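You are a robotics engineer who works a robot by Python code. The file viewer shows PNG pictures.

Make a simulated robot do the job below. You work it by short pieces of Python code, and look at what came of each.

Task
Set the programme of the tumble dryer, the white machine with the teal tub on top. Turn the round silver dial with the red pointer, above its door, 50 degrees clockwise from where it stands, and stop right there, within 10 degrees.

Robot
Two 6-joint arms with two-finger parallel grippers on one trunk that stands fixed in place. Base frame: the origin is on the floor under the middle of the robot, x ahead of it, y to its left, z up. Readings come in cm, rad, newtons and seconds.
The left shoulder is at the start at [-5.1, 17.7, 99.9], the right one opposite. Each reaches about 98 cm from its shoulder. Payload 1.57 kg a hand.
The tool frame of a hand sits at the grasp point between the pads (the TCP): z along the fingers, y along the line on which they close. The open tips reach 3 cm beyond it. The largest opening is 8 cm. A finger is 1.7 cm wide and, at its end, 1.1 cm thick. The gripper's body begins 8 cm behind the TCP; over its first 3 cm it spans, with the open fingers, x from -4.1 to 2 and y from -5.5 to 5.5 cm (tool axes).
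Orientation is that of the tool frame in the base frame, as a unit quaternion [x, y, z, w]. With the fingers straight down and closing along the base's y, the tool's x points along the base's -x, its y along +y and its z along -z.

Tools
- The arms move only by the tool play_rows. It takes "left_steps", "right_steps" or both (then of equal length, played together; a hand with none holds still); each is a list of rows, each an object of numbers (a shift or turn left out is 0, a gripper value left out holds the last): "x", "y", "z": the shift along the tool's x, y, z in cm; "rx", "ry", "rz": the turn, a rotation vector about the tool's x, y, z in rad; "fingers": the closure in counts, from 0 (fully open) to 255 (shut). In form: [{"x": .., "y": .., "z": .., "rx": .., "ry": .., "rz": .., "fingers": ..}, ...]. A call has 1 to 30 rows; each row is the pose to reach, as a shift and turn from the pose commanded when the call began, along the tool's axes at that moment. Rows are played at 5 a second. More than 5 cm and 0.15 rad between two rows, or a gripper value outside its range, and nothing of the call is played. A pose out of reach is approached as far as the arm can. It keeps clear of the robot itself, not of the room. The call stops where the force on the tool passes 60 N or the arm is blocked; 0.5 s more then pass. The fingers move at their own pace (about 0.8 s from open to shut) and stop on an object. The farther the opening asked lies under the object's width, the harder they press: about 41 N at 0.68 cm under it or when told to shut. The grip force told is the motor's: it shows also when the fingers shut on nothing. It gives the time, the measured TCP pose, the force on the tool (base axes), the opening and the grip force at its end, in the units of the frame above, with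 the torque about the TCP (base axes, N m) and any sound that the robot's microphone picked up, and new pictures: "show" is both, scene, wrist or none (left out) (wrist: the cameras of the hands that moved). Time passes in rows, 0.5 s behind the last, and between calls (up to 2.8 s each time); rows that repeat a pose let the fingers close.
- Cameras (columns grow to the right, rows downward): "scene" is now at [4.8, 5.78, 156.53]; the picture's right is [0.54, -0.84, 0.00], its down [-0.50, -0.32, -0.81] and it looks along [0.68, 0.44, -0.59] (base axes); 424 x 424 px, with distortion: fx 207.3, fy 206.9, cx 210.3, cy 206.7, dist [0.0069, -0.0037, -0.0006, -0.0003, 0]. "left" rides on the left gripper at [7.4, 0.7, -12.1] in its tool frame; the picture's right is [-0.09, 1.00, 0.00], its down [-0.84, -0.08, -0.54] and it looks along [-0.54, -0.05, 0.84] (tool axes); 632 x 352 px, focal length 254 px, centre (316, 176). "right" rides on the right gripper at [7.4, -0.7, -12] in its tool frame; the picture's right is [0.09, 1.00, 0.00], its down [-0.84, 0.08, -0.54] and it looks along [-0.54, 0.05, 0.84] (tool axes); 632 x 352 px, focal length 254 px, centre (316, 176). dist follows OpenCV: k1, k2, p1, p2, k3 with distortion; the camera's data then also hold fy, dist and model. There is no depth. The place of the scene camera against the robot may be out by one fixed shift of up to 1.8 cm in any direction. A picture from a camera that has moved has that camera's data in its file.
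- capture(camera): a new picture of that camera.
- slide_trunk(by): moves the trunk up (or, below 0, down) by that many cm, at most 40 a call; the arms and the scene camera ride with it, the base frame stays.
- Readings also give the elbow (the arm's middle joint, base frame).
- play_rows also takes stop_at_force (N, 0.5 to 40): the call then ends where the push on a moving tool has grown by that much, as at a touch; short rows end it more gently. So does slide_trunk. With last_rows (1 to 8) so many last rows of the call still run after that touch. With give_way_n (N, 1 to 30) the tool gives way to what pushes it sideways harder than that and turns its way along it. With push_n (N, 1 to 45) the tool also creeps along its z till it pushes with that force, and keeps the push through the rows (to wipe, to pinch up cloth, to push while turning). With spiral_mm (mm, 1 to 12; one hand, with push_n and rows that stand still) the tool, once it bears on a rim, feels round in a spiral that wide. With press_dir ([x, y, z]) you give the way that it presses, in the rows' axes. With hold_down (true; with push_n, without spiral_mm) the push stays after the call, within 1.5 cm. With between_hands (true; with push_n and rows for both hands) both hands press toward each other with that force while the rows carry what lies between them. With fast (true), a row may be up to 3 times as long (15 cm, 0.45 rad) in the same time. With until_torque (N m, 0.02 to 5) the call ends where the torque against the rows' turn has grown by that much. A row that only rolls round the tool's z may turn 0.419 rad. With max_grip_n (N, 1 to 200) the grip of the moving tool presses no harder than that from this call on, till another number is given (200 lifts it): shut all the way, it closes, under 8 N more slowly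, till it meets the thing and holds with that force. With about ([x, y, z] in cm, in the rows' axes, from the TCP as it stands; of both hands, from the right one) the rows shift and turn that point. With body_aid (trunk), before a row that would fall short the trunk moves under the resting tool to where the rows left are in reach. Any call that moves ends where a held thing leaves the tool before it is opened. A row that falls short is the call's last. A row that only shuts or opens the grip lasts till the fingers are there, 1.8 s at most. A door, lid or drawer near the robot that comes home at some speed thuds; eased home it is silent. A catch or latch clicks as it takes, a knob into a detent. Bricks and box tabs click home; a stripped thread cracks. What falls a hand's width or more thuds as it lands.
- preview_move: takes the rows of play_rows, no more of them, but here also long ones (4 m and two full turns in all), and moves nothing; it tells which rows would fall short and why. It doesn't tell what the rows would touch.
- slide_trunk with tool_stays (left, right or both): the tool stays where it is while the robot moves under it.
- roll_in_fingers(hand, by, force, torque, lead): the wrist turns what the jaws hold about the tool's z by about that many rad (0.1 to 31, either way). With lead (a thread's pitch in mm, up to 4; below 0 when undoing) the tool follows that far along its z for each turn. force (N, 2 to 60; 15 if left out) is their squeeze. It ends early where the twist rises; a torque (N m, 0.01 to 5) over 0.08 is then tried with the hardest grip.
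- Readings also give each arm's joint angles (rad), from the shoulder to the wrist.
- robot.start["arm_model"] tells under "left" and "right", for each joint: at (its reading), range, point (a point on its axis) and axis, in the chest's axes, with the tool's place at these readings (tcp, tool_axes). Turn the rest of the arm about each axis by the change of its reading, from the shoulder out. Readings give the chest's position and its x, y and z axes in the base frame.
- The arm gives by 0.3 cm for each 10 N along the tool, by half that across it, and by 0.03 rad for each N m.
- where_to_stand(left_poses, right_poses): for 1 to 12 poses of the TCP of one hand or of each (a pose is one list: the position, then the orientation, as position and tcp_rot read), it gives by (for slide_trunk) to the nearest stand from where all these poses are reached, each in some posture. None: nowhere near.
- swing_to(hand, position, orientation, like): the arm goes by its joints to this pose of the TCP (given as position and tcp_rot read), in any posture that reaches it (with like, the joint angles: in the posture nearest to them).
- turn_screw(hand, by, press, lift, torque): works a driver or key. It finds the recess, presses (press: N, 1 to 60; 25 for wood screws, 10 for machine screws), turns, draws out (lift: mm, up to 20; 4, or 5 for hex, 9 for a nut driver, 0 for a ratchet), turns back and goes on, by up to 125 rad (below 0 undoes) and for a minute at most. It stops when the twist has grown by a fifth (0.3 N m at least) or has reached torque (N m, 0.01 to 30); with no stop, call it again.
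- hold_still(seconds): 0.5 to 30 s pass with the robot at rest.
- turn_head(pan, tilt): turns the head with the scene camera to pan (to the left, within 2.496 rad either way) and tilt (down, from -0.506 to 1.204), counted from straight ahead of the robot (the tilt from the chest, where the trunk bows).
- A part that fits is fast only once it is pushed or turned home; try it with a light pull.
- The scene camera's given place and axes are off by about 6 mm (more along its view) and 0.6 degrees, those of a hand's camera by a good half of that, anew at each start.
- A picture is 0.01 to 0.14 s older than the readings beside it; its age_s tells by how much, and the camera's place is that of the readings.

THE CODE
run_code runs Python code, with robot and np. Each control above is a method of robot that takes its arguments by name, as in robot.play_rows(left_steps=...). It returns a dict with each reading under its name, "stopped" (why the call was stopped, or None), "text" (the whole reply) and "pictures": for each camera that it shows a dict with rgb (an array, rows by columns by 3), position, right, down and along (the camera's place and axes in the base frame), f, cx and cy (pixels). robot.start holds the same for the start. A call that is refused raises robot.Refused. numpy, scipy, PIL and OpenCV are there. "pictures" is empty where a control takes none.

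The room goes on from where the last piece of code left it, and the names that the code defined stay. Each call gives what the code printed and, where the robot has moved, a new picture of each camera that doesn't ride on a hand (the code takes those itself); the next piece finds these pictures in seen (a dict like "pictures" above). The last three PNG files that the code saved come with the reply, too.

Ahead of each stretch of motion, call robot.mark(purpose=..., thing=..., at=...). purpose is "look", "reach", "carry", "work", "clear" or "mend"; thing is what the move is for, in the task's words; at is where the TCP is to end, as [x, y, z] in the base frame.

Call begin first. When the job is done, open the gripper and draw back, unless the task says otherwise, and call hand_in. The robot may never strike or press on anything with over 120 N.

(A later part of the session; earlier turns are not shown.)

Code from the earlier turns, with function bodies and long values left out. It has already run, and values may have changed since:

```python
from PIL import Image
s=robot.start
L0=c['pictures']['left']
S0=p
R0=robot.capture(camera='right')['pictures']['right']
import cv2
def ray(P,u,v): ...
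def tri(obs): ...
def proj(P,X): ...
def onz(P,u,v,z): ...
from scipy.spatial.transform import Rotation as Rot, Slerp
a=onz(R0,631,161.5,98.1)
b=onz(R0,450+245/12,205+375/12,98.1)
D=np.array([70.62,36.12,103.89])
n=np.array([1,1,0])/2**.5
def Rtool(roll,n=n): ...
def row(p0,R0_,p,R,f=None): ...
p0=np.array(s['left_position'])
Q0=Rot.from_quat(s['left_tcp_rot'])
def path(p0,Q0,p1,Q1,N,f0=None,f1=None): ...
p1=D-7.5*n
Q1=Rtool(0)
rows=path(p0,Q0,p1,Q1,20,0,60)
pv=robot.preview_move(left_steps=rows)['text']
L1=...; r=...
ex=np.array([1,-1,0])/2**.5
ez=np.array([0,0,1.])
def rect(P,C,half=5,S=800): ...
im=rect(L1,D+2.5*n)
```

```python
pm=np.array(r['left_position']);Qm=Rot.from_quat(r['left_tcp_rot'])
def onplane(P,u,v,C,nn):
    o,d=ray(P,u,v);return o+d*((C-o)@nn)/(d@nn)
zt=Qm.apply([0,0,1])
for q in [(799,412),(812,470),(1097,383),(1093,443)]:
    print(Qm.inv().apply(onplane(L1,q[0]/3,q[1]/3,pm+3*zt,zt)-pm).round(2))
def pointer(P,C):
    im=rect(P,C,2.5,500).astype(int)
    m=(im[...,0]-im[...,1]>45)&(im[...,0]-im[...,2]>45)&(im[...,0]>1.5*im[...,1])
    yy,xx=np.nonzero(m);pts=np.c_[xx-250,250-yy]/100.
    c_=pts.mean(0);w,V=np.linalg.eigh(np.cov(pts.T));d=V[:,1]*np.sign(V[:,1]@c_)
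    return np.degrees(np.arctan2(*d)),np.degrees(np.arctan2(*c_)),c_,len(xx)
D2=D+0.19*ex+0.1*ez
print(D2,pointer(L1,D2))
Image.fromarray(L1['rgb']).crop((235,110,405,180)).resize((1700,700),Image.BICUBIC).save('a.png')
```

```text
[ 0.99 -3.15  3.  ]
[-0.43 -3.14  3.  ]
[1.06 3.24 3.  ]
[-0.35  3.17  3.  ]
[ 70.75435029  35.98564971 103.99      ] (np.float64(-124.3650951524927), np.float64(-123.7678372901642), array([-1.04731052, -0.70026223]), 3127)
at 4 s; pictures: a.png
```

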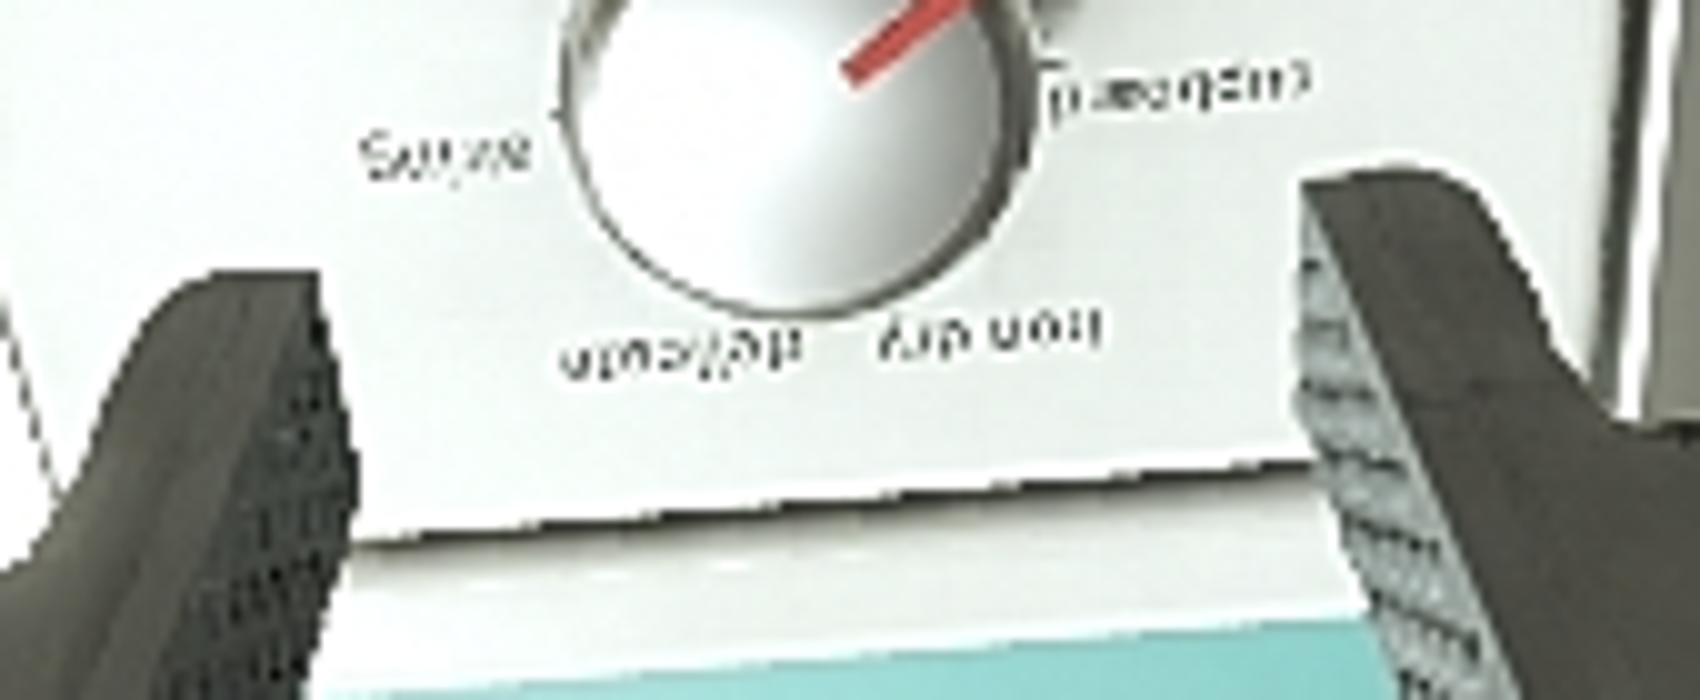

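```python
pr=np.array(s['right_position']);Qr=Rot.from_quat(s['right_tcp_rot']);zr=Qr.apply([0,0,1])
for q in [(506,251),(508,294),(754,272),(749,316)]:
    print(Qr.inv().apply(onplane(R0,q[0]/2,q[1]/2,pr+3*zr,zr)-pr).round(2))
S1=r['pictures']['scene']
acc=np.mean([robot.capture(camera='scene')['pictures']['scene']['rgb'].astype(float) for _ in range(4)],0).astype('u1')
im=np.array(Image.fromarray(acc).crop((210,185,270,245)).resize((1200,1200),Image.BICUBIC))
for X in [pm+Qm.apply([x,y,3]) for x in(-.7,.7) for y in(-3.06,3.06)]+[D2]:
    u=(proj(S1,X)-[210,185])*20;cv2.drawMarker(im,tuple(int(v) for v in u),(255,0,0))
Image.fromarray(im).save('a.png')
im=np.array(Image.fromarray(acc).crop((295,225,395,295)).resize((1200,840),Image.BICUBIC))
for X in [pr+Qr.apply([x,y,3]) for x in(-.7,.7) for y in(-4.01,4.01)]:
    u=(proj(S1,X)-[295,225])*12;cv2.drawMarker(im,tuple(int(v) for v in u),(255,0,0))
Image.fromarray(im).save('b.png')
```

```text
[ 0.9  -4.14  3.  ]
[-0.6  -4.14  3.  ]
[0.91 3.75 3.  ]
[-0.69  3.93  3.  ]
at 4 s; pictures: a.png, b.png
```

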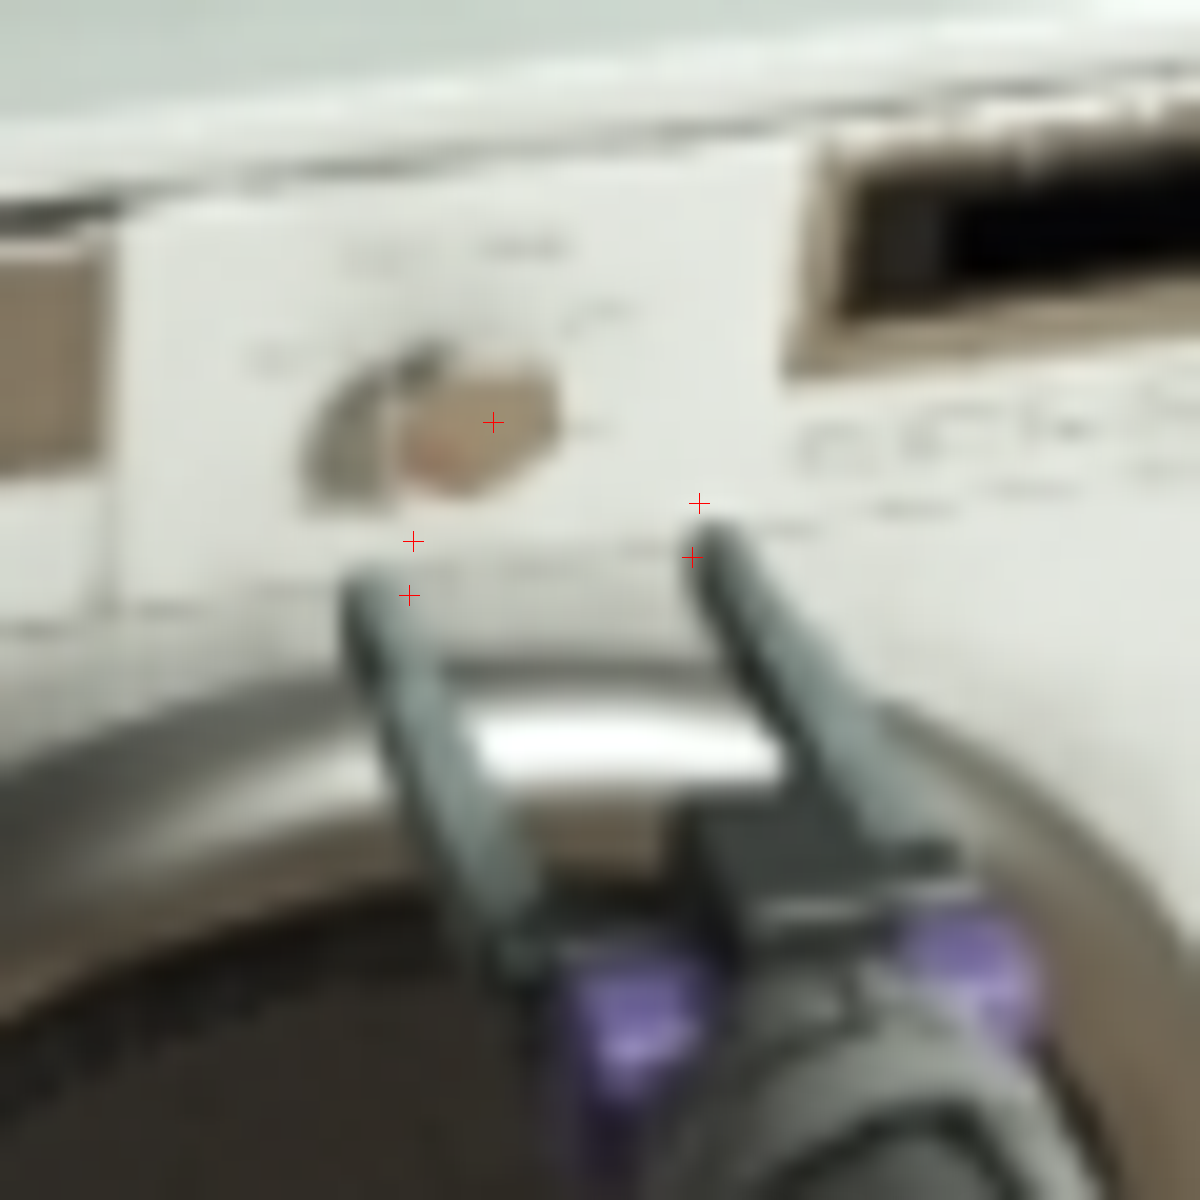

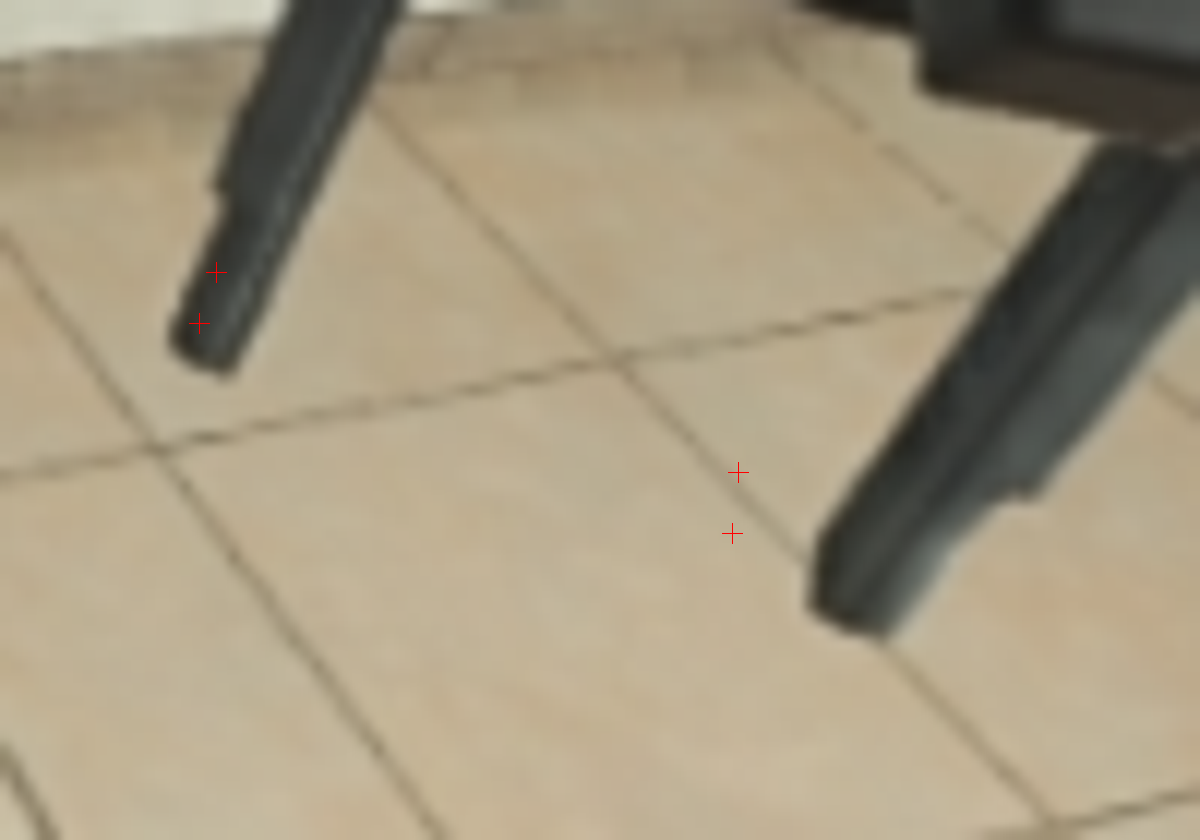

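```python
G=D2+0.25*ez-1.3*n
robot.mark(purpose='reach',thing='round silver dial of the tumble dryer',at=[float(v) for v in G])
rows=path(pm,Qm,G,Qm,9,60,85)
r2=robot.play_rows(left_steps=rows,stop_at_force=8,show='both');print(r2['text'],G)
L2=r2['pictures']['left']
Image.fromarray(L2['rgb']).crop((216,70,416,230)).resize((1200,960),Image.BICUBIC).save('a.png')
im=rect(L2,D2);cv2.circle(im,(400,400),int(1.8*80),(0,255,0),1);cv2.drawMarker(im,(400,400),(0,0,255));Image.fromarray(im).save('b.png')
print(pointer(L2,D2))
```

```text
t: 7.6
left_position: [70.01, 35.05, 104.3]
left_tcp_rot: [-0.27, 0.654, 0.27, 0.653]
left_contact_force: [-0.7, 0.7, -0.4]
left_torque: [-0.02, 0.01, 0.0]
left_gripper_width: 5.51
left_finger_force: 0.1
left_joint angles: [0.033, 0.642, 0.0, 2.07, -1.707, 0.763, 1.768]
left_elbow: [19.13, 18.3, 124.07]
right_position: [41.29, -0.09, 126.5]
right_tcp_rot: [0.0, 1.0, -0.001, 0.0]
right_contact_force: [0.1, -0.3, -0.7]
right_torque: [0.01, -0.01, -0.04]
right_gripper_width: 8.02
right_finger_force: 0.1
right_joint angles: [-0.417, 0.295, 0.0, 0.82, -0.056, 1.445, 0.421]
right_elbow: [8.05, -13.77, 131.24]
left joints allow a turn about the tool's z of: [4.712, -1.222]
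trunk travel left (down, up): [-28.1, 4.7]
chest position: [-8.07, -0.04, 100.26]
chest axes: [[0.9907, 0.0, -0.1361], [0.0, 1.0, 0.0], [0.1361, 0.0, 0.9907]]
head pan, tilt: [0.574, 0.635] [ 69.83511147  35.0664109  104.24      ]
(np.float64(-124.67834898629717), np.float64(-124.89534284949742), array([-0.95473054, -0.66591389]), 3507)
at 8 s; pictures: scene, a.png, b.png
```

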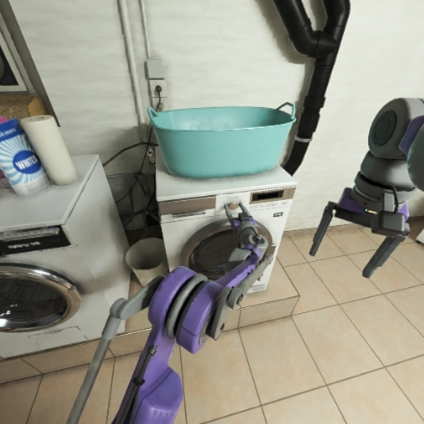

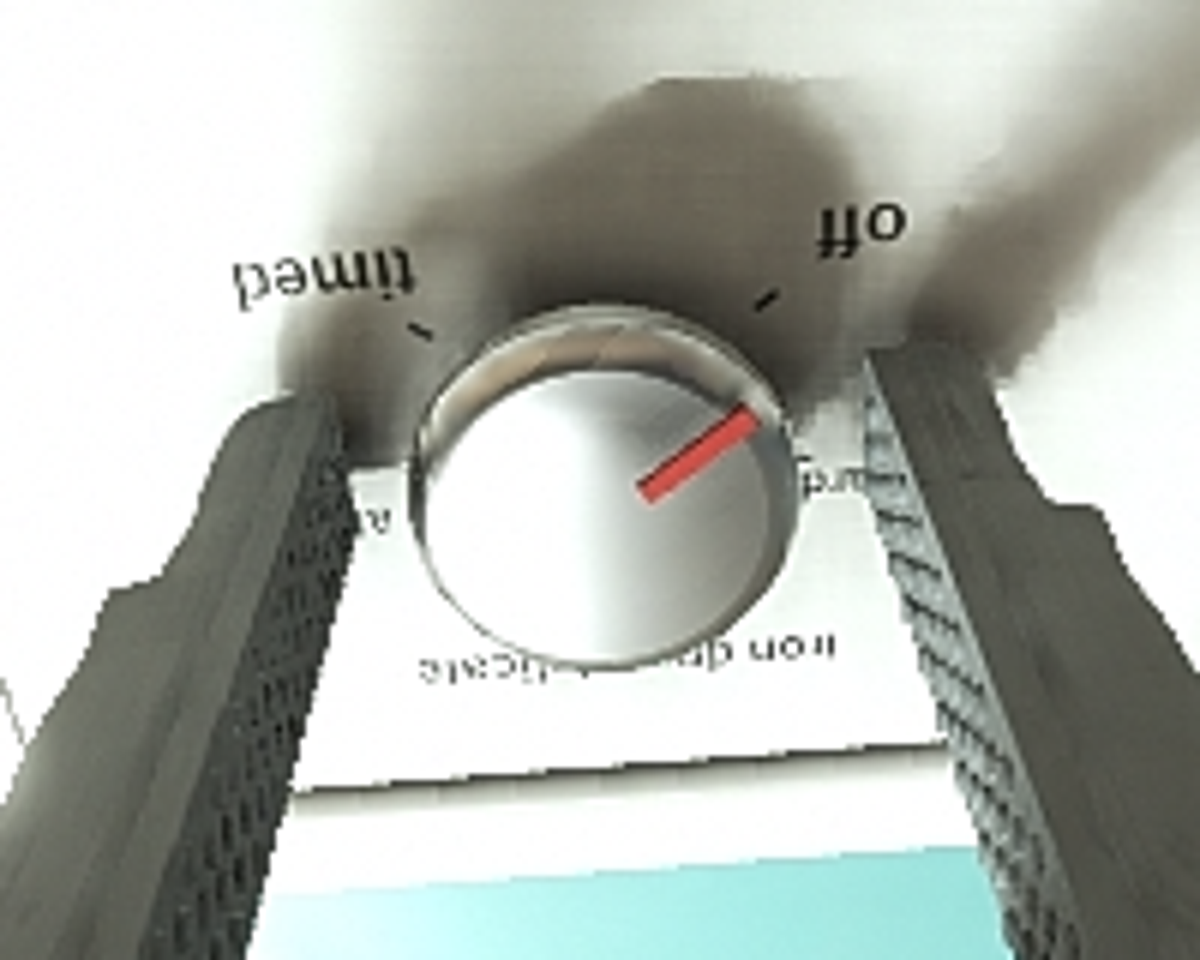

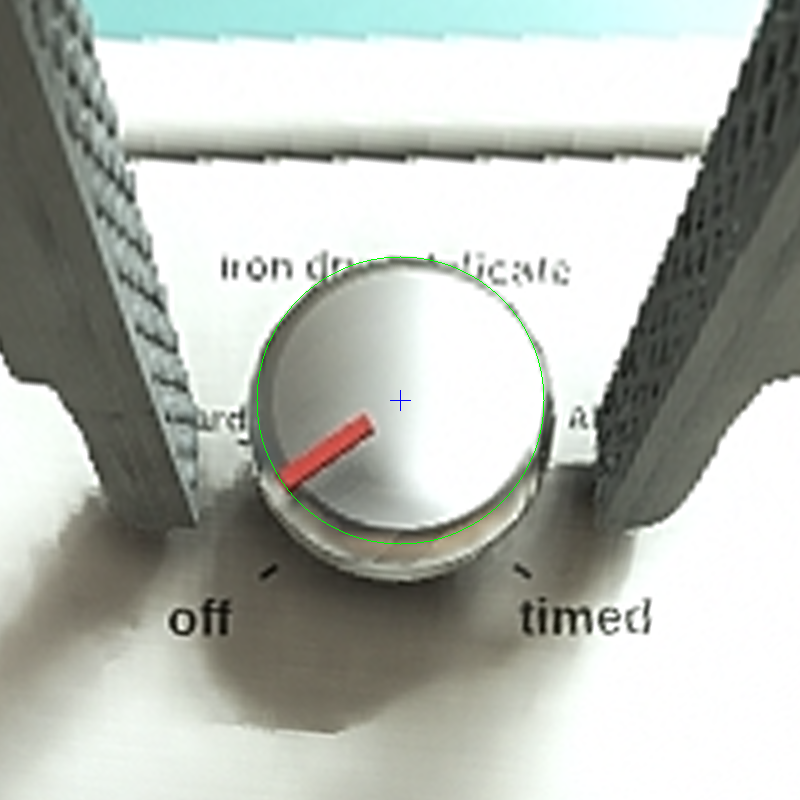

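```python
r3=robot.play_rows(left_steps=[{'fingers':255}],max_grip_n=30,show='wrist');print(r3['text'])
L3=r3['pictures']['left']
Image.fromarray(L3['rgb']).crop((216,70,416,230)).resize((1200,960),Image.BICUBIC).save('a.png')
print(pointer(L3,D2))
```

```text
t: 9.2
left_position: [69.99, 35.06, 104.3]
left_tcp_rot: [-0.271, 0.654, 0.27, 0.653]
left_contact_force: [0.1, 0.5, -0.2]
left_mean force: [-0.16, 0.13, -0.03]
left_torque: [0.02, -0.04, -0.04]
left_gripper_width: 3.96
left_finger_force: 24.8
left_joint angles: [0.033, 0.642, 0.0, 2.07, -1.707, 0.763, 1.768]
left_elbow: [19.13, 18.3, 124.07]
right_position: [41.29, -0.09, 126.5]
right_tcp_rot: [0.0, 1.0, -0.001, 0.0]
right_contact_force: [-0.3, 0.3, -0.1]
right_mean force: [0.03, -0.11, 0.14]
right_torque: [0.01, 0.01, -0.01]
right_gripper_width: 8.02
right_finger_force: 0.0
right_joint angles: [-0.417, 0.295, 0.0, 0.82, -0.056, 1.445, 0.421]
right_elbow: [8.05, -13.77, 131.24]
left joints allow a turn about the tool's z of: [4.712, -1.222]
trunk travel left (down, up): [-28.1, 4.7]
chest position: [-8.07, -0.04, 100.26]
chest axes: [[0.9907, 0.0, -0.1361], [0.0, 1.0, 0.0], [0.1361, 0.0, 0.9907]]
head pan, tilt: [0.574, 0.635]
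(np.float64(-124.81808279132515), np.float64(-124.62477933586143), array([-0.97481306, -0.67310089]), 3370)
at 9 s; pictures: scene, a.png
```

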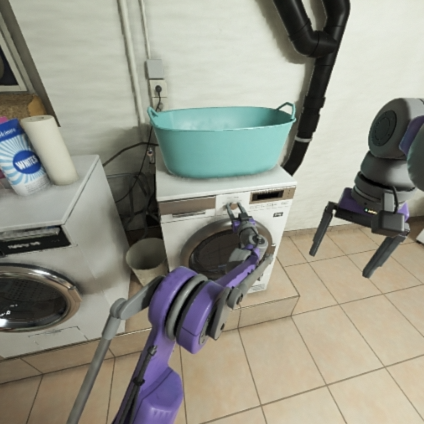

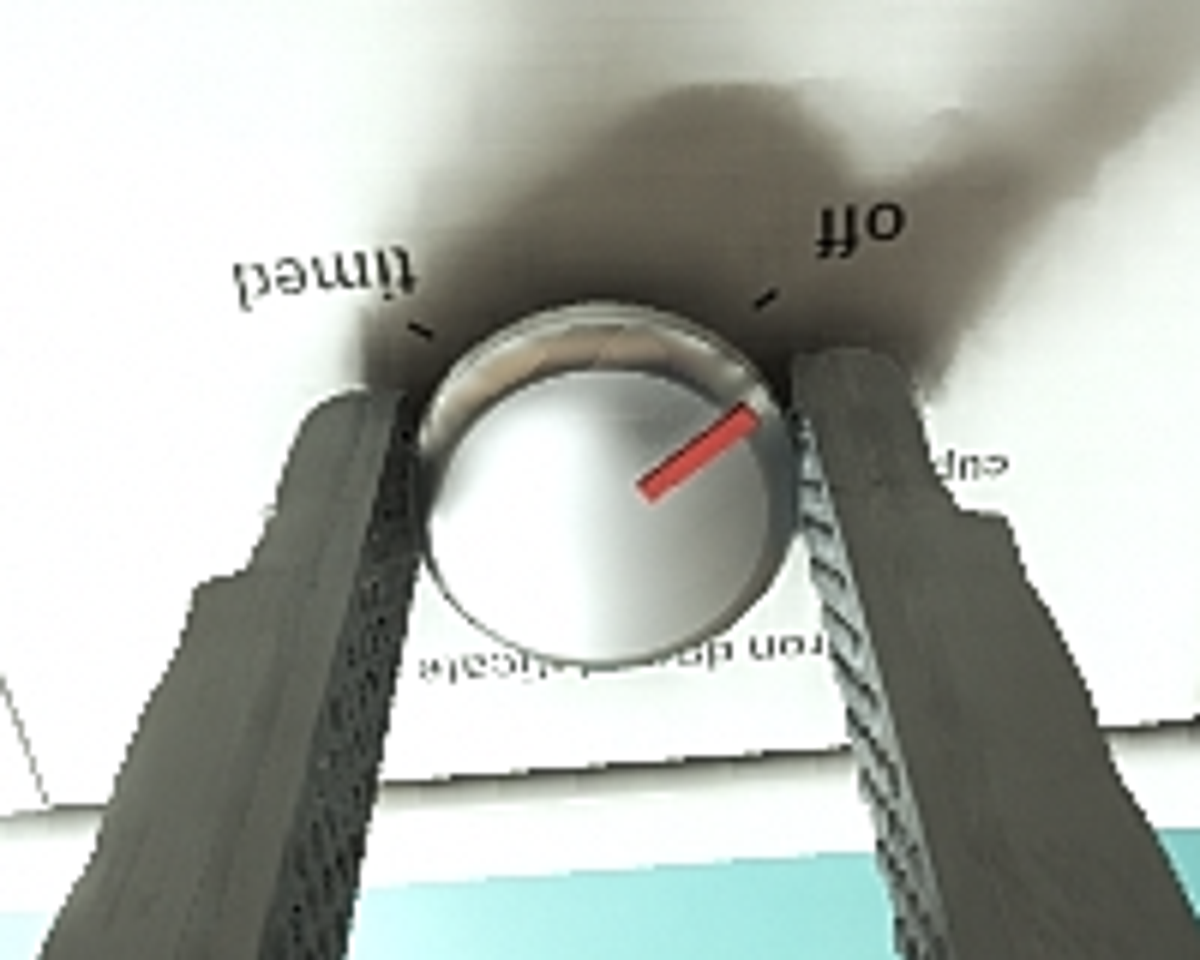

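```python
N=10
rows=[{'rz':float(np.radians(50)*(t*t*(3-2*t)))} for t in np.arange(1,N+1)/N]
pv=robot.preview_move(left_steps=rows)['text'];print(pv)
if 'every row' in pv:
    robot.mark(purpose='work',thing='round silver dial of the tumble dryer',at=r3['left_position'])
    r4=robot.play_rows(left_steps=rows,until_torque=1.0,show='wrist');print(r4['text'])
    L4=r4['pictures']['left']
    Image.fromarray(L4['rgb']).crop((216,70,416,230)).resize((1200,960),Image.BICUBIC).save('a.png')
    Image.fromarray(rect(L4,D2)).save('b.png')
    print(pointer(L4,D2),np.degrees((Rot.from_quat(r3['left_tcp_rot']).inv()*Rot.from_quat(r4['left_tcp_rot'])).as_rotvec()))
```

```text
every row is in reach
t: 11.5
left_position: [69.97, 35.08, 104.31]
left_tcp_rot: [0.03, 0.707, 0.522, 0.477]
left_contact_force: [0.2, 0.1, 0.3]
left_torque: [0.08, -0.12, 0.03]
left_gripper_width: 3.96
left_finger_force: 24.3
left_joint angles: [0.033, 0.642, 0.0, 2.07, -1.71, 0.764, 0.899]
left_elbow: [19.13, 18.3, 124.07]
right_position: [41.29, -0.09, 126.49]
right_tcp_rot: [0.0, 1.0, -0.001, 0.0]
right_contact_force: [-0.8, -0.1, -0.2]
right_torque: [0.01, 0.04, 0.0]
right_gripper_width: 8.02
right_finger_force: 0.0
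right_joint angles: [-0.417, 0.295, 0.0, 0.82, -0.056, 1.445, 0.421]
right_elbow: [8.05, -13.77, 131.24]
left joints allow a turn about the tool's z of: [3.84, -2.094]
trunk travel left (down, up): [-28.1, 4.7]
chest position: [-8.07, -0.04, 100.26]
chest axes: [[0.9907, 0.0, -0.1361], [0.0, 1.0, 0.0], [0.1361, 0.0, 0.9907]]
head pan, tilt: [0.574, 0.635]
heard: click
(np.float64(-74.93915232500676), np.float64(-67.9051256013128), array([-1.30983454,  0.53173216]), 1934) [-1.94040908e-01  1.78550744e-02  5.00525035e+01]
at 11 s; pictures: scene, a.png, b.png
```

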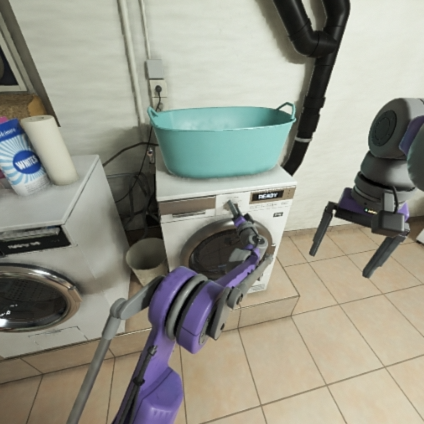

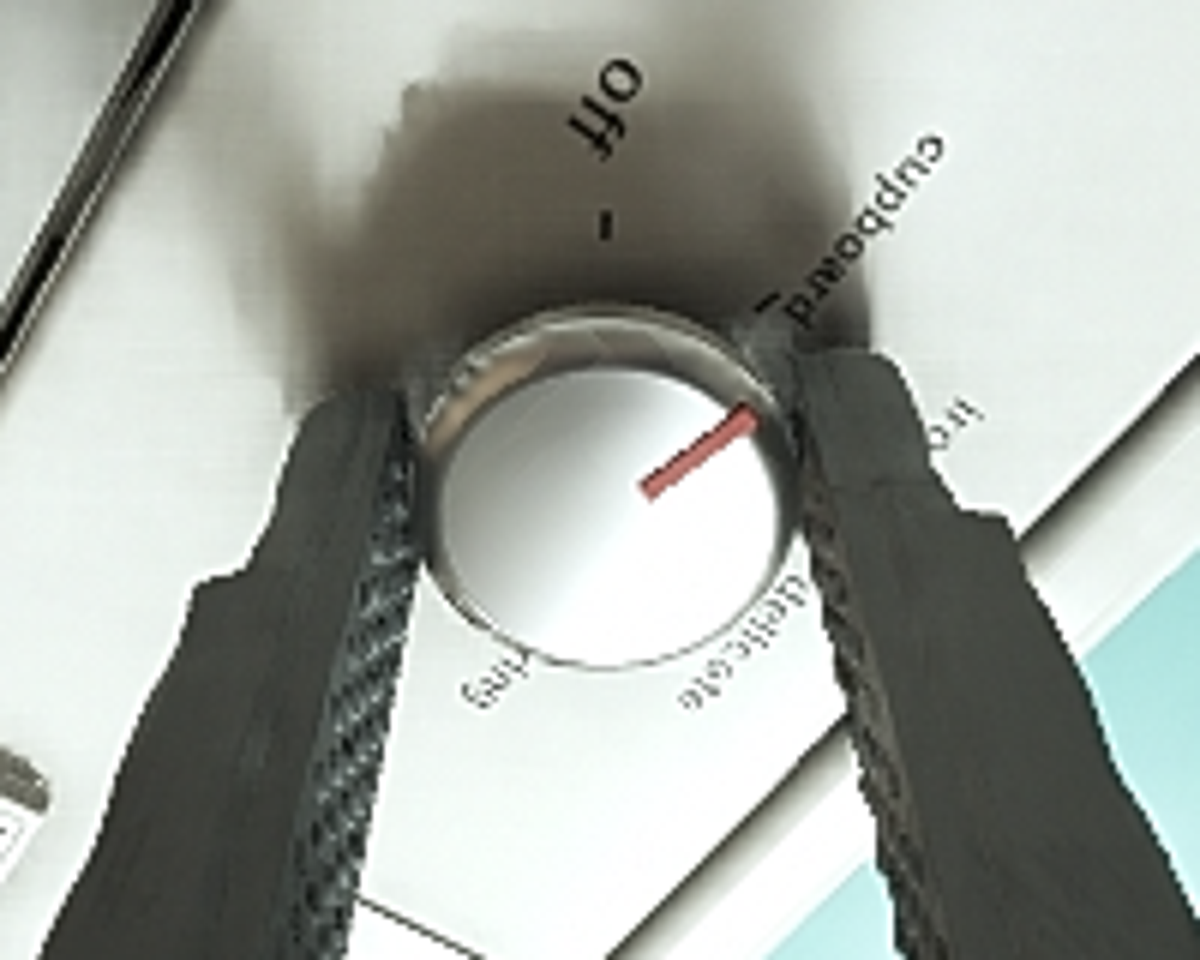

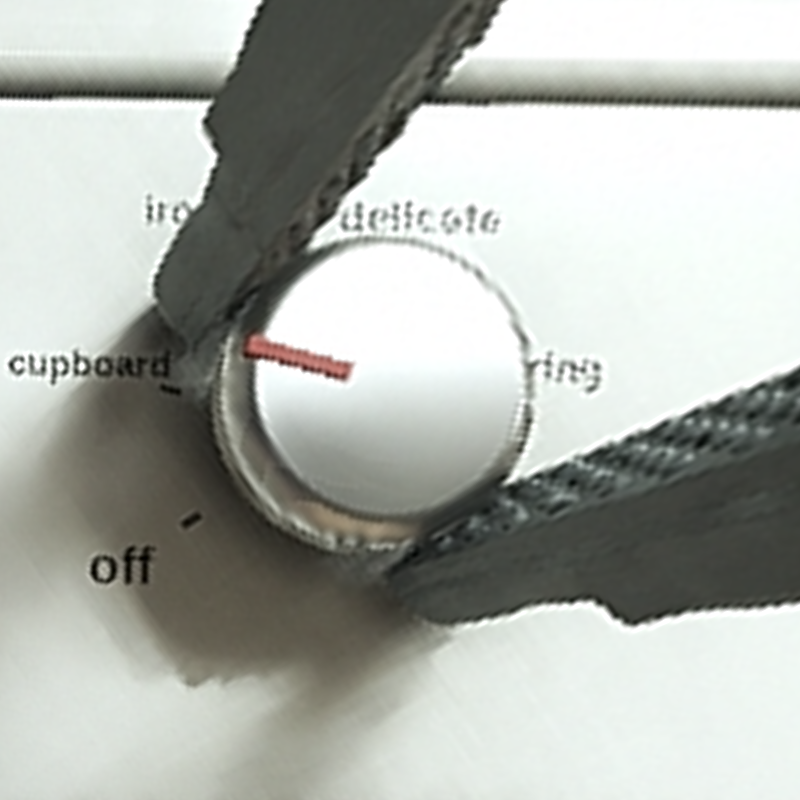

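```python
p4=np.array(r4['left_position'])
N=8
rows=[{'fingers':40}]+[{'z':float(-14*(t*t*(3-2*t))),'fingers':0} for t in np.arange(1,N+1)/N]
pv=robot.preview_move(left_steps=rows)['text'];print(pv)
if 'every row' in pv:
    robot.mark(purpose='clear',thing='round silver dial of the tumble dryer',at=[float(v) for v in p4-14*n])
    r5=robot.play_rows(left_steps=rows,show='both');print(r5['text'])
    L5=r5['pictures']['left']
    Image.fromarray(L5['rgb']).resize((1264,704),Image.BICUBIC).save('a.png')
    Image.fromarray(rect(L5,D2)).save('b.png')
    print(pointer(L5,D2))
```

```text
every row is in reach
t: 14.0
left_position: [60.11, 25.4, 104.12]
left_tcp_rot: [0.03, 0.707, 0.522, 0.477]
left_contact_force: [0.4, 0.2, 0.7]
left_torque: [0.0, 0.01, 0.03]
left_gripper_width: 7.95
left_finger_force: 0.0
left_joint angles: [-0.161, 0.443, 0.0, 2.26, -1.689, 0.956, 0.866]
left_elbow: [13.75, 15.39, 128.7]
right_position: [41.29, -0.1, 126.49]
right_tcp_rot: [0.0, 1.0, -0.001, 0.0]
right_contact_force: [0.3, 0.3, 0.9]
right_torque: [-0.04, 0.01, 0.01]
right_gripper_width: 8.02
right_finger_force: 0.0
right_joint angles: [-0.417, 0.295, 0.0, 0.82, -0.056, 1.445, 0.421]
right_elbow: [8.05, -13.77, 131.24]
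left joints allow a turn about the tool's z of: [3.84, -2.094]
trunk travel left (down, up): [-28.1, 4.7]
chest position: [-8.07, -0.04, 100.26]
chest axes: [[0.9907, 0.0, -0.1361], [0.0, 1.0, 0.0001], [0.1361, -0.0001, 0.9907]]
head pan, tilt: [0.574, 0.635]
(np.float64(-74.6329996828186), np.float64(-75.65500210898016), array([-1.35827304,  0.34735573]), 2322)
at 14 s; pictures: scene, a.png, b.png
```

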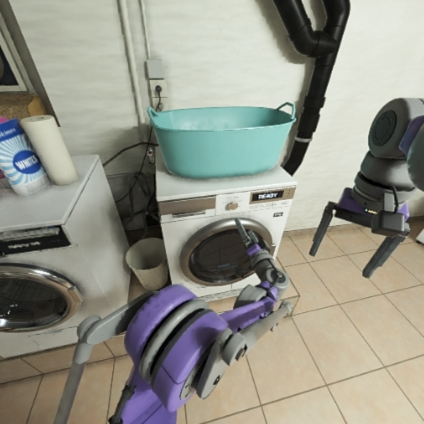

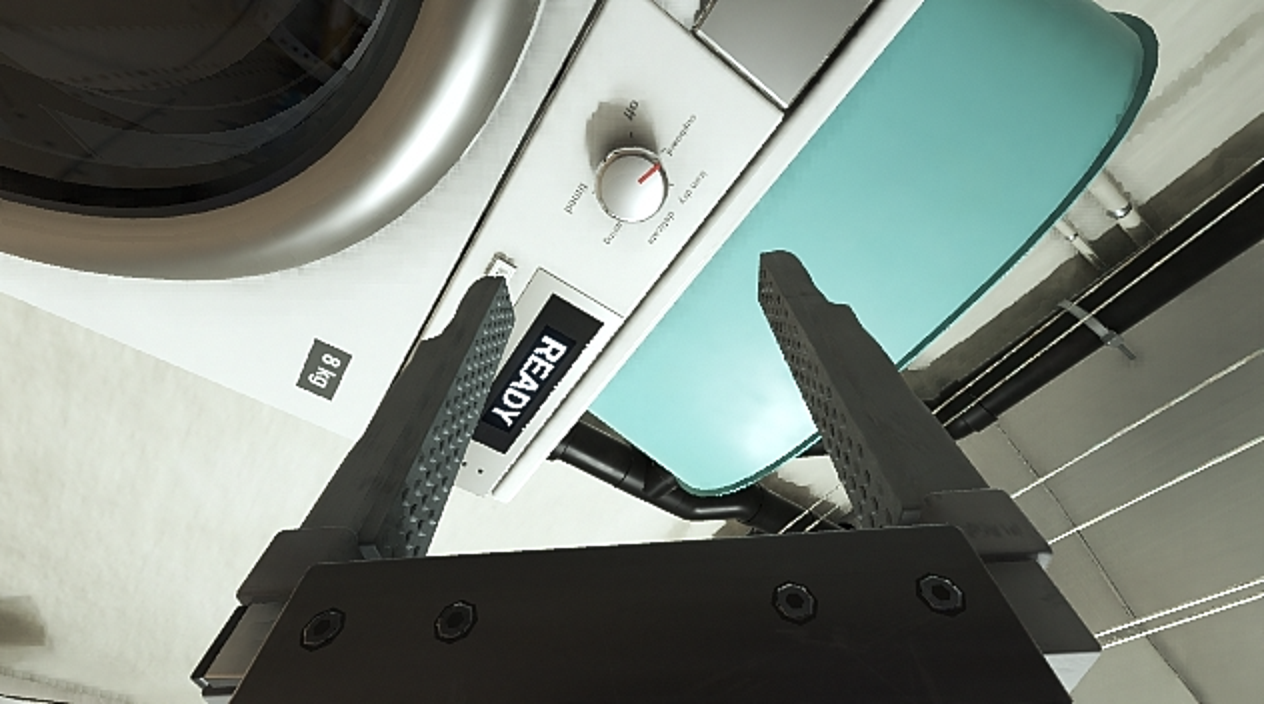

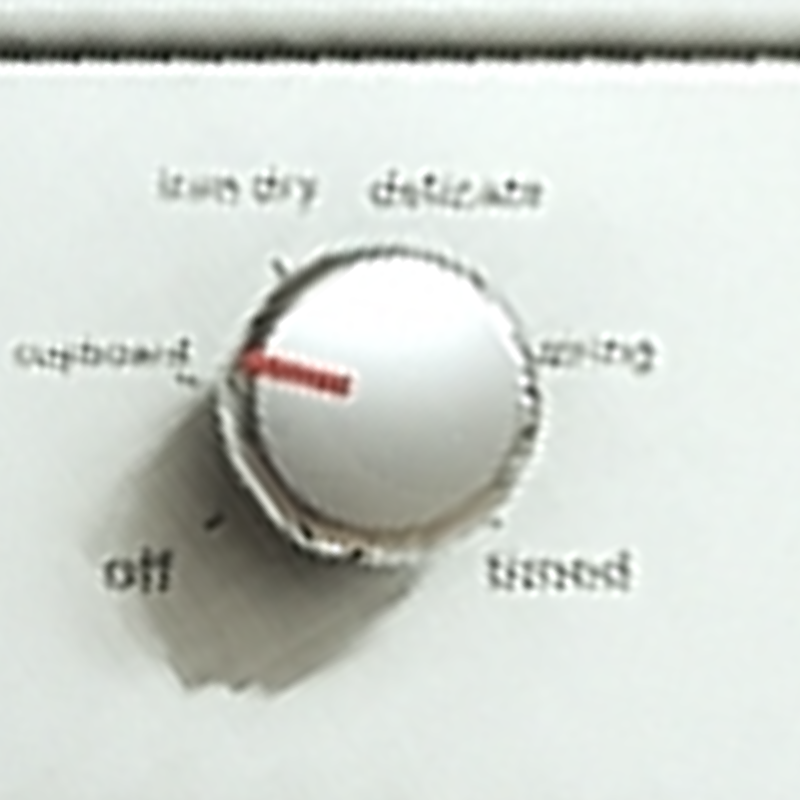

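Request:
hand_in()

```text
Handed in.
```

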